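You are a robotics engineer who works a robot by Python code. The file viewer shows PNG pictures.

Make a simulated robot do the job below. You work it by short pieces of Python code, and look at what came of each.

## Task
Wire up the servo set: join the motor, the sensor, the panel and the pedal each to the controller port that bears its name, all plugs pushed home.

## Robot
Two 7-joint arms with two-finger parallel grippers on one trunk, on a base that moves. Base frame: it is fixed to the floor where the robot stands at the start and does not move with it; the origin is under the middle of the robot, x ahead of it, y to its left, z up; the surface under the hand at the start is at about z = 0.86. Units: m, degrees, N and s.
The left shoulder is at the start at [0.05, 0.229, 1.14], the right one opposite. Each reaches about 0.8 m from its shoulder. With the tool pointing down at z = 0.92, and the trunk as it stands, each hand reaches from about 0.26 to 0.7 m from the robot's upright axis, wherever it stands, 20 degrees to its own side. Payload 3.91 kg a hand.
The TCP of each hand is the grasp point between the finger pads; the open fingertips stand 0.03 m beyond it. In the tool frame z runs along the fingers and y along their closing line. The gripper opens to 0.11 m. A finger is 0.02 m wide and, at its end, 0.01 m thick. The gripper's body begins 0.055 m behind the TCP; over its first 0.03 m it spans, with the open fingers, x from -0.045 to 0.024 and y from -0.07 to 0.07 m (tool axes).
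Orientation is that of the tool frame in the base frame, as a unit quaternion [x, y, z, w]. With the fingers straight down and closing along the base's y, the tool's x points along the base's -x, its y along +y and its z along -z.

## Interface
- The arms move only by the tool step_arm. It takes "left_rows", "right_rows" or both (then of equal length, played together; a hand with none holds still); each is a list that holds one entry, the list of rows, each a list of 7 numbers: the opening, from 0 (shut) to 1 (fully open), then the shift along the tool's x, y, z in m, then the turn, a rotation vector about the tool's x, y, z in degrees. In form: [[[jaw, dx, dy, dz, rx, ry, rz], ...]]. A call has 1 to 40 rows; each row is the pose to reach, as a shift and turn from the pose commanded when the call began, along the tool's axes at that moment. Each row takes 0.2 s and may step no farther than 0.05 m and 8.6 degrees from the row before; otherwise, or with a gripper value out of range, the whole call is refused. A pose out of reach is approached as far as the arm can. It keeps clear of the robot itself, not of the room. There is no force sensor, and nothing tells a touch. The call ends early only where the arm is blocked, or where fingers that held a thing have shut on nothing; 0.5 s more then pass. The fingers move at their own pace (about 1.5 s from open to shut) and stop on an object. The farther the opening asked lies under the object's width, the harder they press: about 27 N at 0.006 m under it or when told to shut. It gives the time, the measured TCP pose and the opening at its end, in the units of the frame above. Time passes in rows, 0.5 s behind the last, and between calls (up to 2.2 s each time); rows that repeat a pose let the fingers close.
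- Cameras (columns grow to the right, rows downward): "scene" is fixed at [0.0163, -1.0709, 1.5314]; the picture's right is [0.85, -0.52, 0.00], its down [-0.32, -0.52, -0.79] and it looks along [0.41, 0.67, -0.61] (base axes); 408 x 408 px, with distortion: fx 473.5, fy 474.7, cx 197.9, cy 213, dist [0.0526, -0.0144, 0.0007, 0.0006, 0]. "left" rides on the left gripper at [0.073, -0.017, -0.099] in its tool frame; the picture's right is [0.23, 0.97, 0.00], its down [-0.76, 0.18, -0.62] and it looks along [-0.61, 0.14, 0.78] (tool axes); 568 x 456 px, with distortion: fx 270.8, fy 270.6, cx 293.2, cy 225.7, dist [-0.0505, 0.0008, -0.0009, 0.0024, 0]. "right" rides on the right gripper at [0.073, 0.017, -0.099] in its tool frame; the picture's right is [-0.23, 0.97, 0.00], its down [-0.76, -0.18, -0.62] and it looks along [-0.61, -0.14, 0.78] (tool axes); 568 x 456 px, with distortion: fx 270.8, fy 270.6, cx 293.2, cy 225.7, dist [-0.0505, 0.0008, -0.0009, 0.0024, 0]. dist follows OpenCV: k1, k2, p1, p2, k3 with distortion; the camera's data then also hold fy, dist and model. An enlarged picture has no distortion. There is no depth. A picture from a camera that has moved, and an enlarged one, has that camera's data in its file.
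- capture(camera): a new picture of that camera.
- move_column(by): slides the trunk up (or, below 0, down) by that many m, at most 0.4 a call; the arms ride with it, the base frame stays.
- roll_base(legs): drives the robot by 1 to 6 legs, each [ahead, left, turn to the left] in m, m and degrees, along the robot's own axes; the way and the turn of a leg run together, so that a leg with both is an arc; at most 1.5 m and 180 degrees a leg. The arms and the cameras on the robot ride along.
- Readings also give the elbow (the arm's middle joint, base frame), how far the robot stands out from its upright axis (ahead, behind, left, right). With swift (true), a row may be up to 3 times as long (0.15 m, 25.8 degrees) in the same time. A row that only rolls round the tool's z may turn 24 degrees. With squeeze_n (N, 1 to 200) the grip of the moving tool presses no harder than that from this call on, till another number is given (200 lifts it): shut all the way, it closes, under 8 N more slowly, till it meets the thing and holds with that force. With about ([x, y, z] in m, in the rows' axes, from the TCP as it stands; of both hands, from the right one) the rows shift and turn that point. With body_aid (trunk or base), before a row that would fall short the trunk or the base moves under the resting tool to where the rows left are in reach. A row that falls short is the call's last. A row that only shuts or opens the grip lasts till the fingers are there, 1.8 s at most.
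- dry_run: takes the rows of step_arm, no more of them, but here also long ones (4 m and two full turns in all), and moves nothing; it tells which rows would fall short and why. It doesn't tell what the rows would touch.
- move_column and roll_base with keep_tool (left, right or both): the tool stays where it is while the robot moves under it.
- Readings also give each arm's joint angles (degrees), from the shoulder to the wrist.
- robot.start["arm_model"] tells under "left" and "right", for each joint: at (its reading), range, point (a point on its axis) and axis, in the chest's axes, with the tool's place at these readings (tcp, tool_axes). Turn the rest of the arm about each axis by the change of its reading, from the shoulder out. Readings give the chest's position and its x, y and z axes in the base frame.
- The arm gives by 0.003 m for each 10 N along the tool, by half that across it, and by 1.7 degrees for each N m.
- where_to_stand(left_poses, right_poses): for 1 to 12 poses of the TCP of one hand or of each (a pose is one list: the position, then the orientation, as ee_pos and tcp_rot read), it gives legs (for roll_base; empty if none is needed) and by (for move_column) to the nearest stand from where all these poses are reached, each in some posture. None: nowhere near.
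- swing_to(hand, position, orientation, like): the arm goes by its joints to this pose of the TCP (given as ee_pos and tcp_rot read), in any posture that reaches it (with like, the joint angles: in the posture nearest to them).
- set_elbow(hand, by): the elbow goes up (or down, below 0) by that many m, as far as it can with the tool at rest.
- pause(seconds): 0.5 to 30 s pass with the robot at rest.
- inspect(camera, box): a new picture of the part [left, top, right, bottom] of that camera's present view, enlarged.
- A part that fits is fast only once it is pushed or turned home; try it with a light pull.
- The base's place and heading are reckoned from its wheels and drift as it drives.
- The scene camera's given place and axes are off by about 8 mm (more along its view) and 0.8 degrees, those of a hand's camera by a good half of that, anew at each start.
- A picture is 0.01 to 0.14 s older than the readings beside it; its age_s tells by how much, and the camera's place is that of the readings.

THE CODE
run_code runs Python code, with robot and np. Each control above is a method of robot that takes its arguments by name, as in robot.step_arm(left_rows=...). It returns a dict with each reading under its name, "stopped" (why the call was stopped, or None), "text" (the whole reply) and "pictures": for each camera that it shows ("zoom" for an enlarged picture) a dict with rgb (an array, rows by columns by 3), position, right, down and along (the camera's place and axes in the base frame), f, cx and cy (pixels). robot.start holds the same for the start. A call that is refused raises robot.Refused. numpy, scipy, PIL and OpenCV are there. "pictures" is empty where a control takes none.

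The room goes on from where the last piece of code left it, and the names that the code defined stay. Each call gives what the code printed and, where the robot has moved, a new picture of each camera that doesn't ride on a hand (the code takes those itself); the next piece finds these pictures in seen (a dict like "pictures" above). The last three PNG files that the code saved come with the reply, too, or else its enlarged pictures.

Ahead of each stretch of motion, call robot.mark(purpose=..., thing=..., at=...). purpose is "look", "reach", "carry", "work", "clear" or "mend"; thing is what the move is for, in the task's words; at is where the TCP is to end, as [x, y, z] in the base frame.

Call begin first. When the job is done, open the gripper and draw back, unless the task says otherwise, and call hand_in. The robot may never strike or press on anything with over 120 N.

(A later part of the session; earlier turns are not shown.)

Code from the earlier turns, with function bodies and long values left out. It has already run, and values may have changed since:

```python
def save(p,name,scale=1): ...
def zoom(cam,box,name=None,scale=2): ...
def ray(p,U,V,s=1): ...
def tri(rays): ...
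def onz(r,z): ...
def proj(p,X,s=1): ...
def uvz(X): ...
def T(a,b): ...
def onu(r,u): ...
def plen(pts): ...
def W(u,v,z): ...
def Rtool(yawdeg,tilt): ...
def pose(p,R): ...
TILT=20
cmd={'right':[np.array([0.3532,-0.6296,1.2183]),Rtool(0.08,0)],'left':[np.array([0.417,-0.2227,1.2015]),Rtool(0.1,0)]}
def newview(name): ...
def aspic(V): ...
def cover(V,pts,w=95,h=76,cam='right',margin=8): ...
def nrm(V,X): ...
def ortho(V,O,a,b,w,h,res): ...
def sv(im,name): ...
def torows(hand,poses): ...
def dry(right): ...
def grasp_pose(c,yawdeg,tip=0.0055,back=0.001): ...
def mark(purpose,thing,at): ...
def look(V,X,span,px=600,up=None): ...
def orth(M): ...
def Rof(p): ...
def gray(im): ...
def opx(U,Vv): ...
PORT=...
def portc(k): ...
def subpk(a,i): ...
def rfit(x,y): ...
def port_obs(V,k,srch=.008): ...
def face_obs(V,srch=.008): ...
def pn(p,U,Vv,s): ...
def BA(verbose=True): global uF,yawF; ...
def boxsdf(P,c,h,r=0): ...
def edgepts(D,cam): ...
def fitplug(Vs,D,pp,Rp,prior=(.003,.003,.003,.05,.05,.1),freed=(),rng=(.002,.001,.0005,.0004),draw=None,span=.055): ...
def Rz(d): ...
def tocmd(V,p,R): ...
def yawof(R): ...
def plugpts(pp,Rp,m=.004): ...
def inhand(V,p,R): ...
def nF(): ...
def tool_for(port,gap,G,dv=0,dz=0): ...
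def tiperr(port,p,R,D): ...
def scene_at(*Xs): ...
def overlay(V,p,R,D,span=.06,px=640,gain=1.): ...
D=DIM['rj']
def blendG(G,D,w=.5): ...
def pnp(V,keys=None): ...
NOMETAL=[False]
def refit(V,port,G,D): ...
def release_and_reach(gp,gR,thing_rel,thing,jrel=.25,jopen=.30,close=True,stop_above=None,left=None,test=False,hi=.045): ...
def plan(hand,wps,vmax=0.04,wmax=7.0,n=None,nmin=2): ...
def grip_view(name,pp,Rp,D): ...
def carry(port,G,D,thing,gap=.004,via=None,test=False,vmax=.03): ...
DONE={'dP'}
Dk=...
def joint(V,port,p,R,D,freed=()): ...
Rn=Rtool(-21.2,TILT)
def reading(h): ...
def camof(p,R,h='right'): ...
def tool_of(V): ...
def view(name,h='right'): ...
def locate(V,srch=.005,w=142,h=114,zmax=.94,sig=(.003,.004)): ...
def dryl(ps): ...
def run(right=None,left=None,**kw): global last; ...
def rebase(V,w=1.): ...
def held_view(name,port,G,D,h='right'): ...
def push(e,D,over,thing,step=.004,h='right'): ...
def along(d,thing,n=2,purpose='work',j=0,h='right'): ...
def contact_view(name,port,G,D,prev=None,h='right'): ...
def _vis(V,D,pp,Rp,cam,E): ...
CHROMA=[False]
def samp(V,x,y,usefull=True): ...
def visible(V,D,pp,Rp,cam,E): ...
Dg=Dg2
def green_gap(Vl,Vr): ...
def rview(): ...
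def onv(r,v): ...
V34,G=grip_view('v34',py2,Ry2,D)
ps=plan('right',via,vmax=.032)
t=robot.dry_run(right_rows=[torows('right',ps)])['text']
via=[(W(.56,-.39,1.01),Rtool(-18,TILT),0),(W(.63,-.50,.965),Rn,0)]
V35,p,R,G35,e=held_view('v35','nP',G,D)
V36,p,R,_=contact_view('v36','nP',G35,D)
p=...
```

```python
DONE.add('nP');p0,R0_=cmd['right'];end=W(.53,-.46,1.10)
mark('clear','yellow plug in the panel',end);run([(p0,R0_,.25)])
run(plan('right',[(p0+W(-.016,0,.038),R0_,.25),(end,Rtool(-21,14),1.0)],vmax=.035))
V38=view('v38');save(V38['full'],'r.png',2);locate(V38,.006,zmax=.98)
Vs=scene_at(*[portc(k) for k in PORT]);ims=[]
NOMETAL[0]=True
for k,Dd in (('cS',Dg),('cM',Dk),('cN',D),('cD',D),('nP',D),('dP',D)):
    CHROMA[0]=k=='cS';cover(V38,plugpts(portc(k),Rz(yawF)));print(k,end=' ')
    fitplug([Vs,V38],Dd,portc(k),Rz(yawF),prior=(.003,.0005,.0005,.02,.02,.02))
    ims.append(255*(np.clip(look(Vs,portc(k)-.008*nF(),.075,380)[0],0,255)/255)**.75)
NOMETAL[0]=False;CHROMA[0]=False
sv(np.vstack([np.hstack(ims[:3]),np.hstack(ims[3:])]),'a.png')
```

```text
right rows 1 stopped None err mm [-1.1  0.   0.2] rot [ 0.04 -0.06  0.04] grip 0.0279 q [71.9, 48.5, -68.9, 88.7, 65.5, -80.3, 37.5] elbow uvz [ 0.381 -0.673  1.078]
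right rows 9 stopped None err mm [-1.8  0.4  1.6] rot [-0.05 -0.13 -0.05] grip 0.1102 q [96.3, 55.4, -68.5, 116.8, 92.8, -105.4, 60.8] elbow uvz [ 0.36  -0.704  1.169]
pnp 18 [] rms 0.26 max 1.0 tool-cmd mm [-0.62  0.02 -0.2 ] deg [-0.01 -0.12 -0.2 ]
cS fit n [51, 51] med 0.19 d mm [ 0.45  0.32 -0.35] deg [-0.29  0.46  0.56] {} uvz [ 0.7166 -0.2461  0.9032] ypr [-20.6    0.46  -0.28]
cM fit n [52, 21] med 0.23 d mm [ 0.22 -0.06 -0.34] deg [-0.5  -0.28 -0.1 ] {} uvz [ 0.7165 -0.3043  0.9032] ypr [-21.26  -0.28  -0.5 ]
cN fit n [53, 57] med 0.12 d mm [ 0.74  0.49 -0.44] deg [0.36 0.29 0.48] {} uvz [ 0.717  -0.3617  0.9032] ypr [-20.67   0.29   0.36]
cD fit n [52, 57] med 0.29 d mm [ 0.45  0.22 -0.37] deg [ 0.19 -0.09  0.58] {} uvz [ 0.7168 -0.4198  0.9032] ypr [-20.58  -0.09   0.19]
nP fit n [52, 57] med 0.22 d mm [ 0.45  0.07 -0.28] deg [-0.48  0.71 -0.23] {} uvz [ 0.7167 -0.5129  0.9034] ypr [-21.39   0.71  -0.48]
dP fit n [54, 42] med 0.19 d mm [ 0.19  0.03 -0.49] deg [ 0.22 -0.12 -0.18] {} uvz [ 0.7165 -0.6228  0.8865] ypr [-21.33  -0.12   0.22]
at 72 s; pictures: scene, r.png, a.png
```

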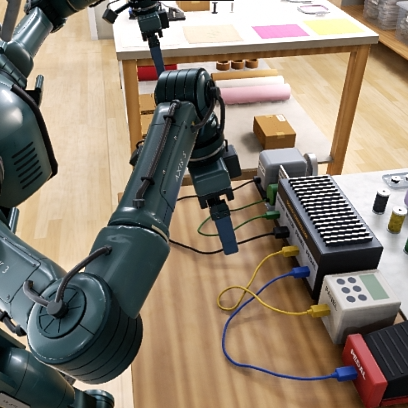

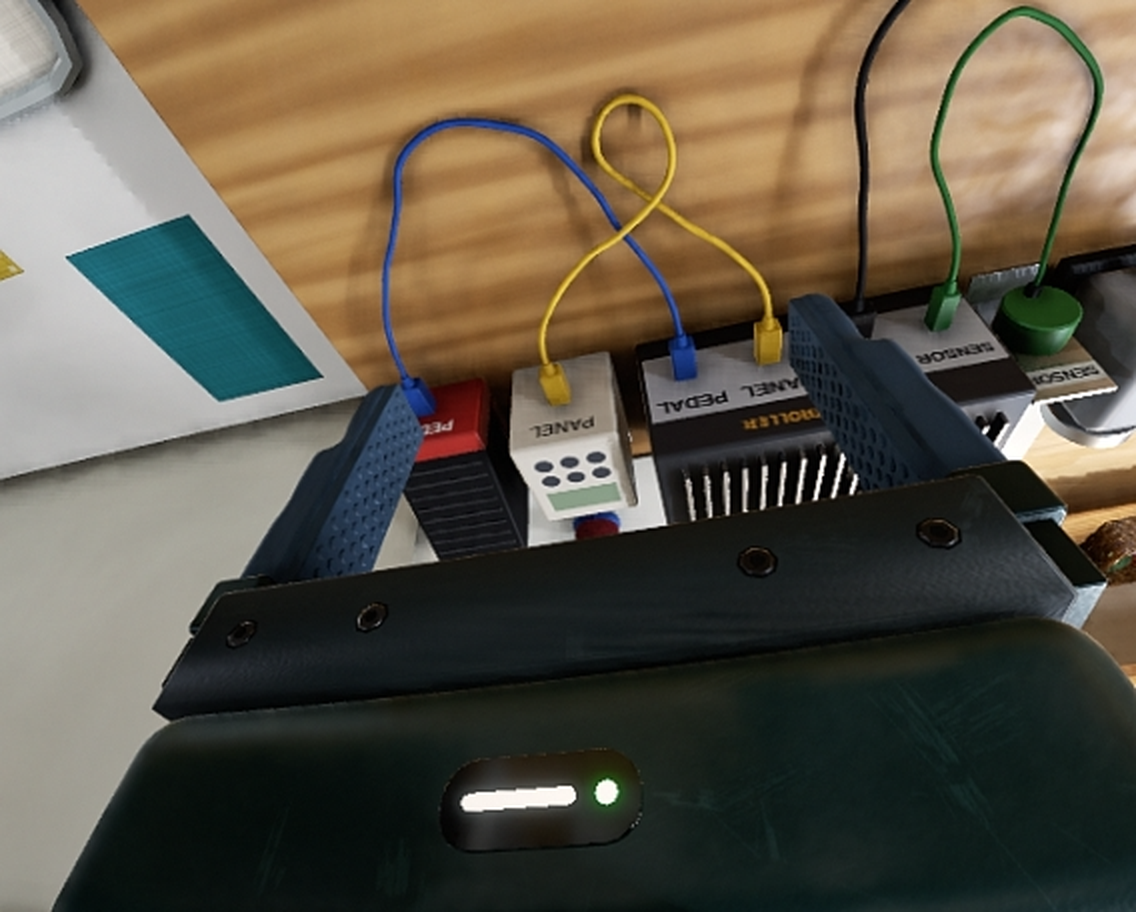

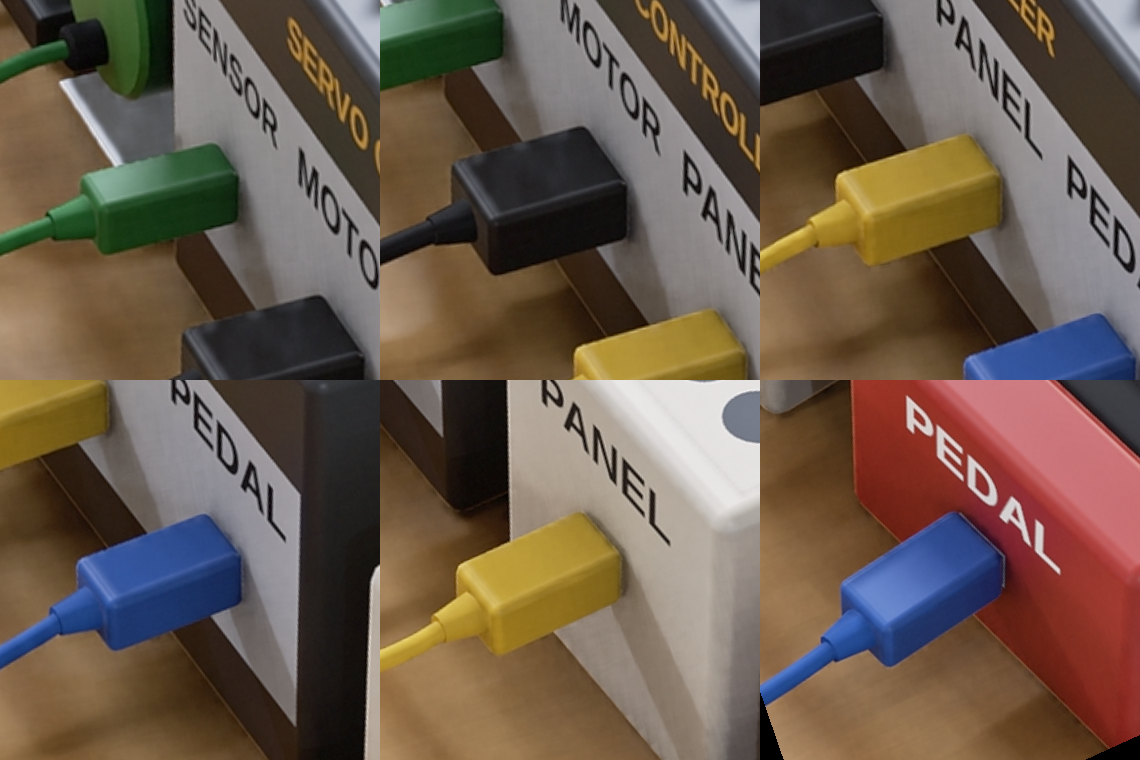

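Request:
hand_in()

```text
Handed in.
```

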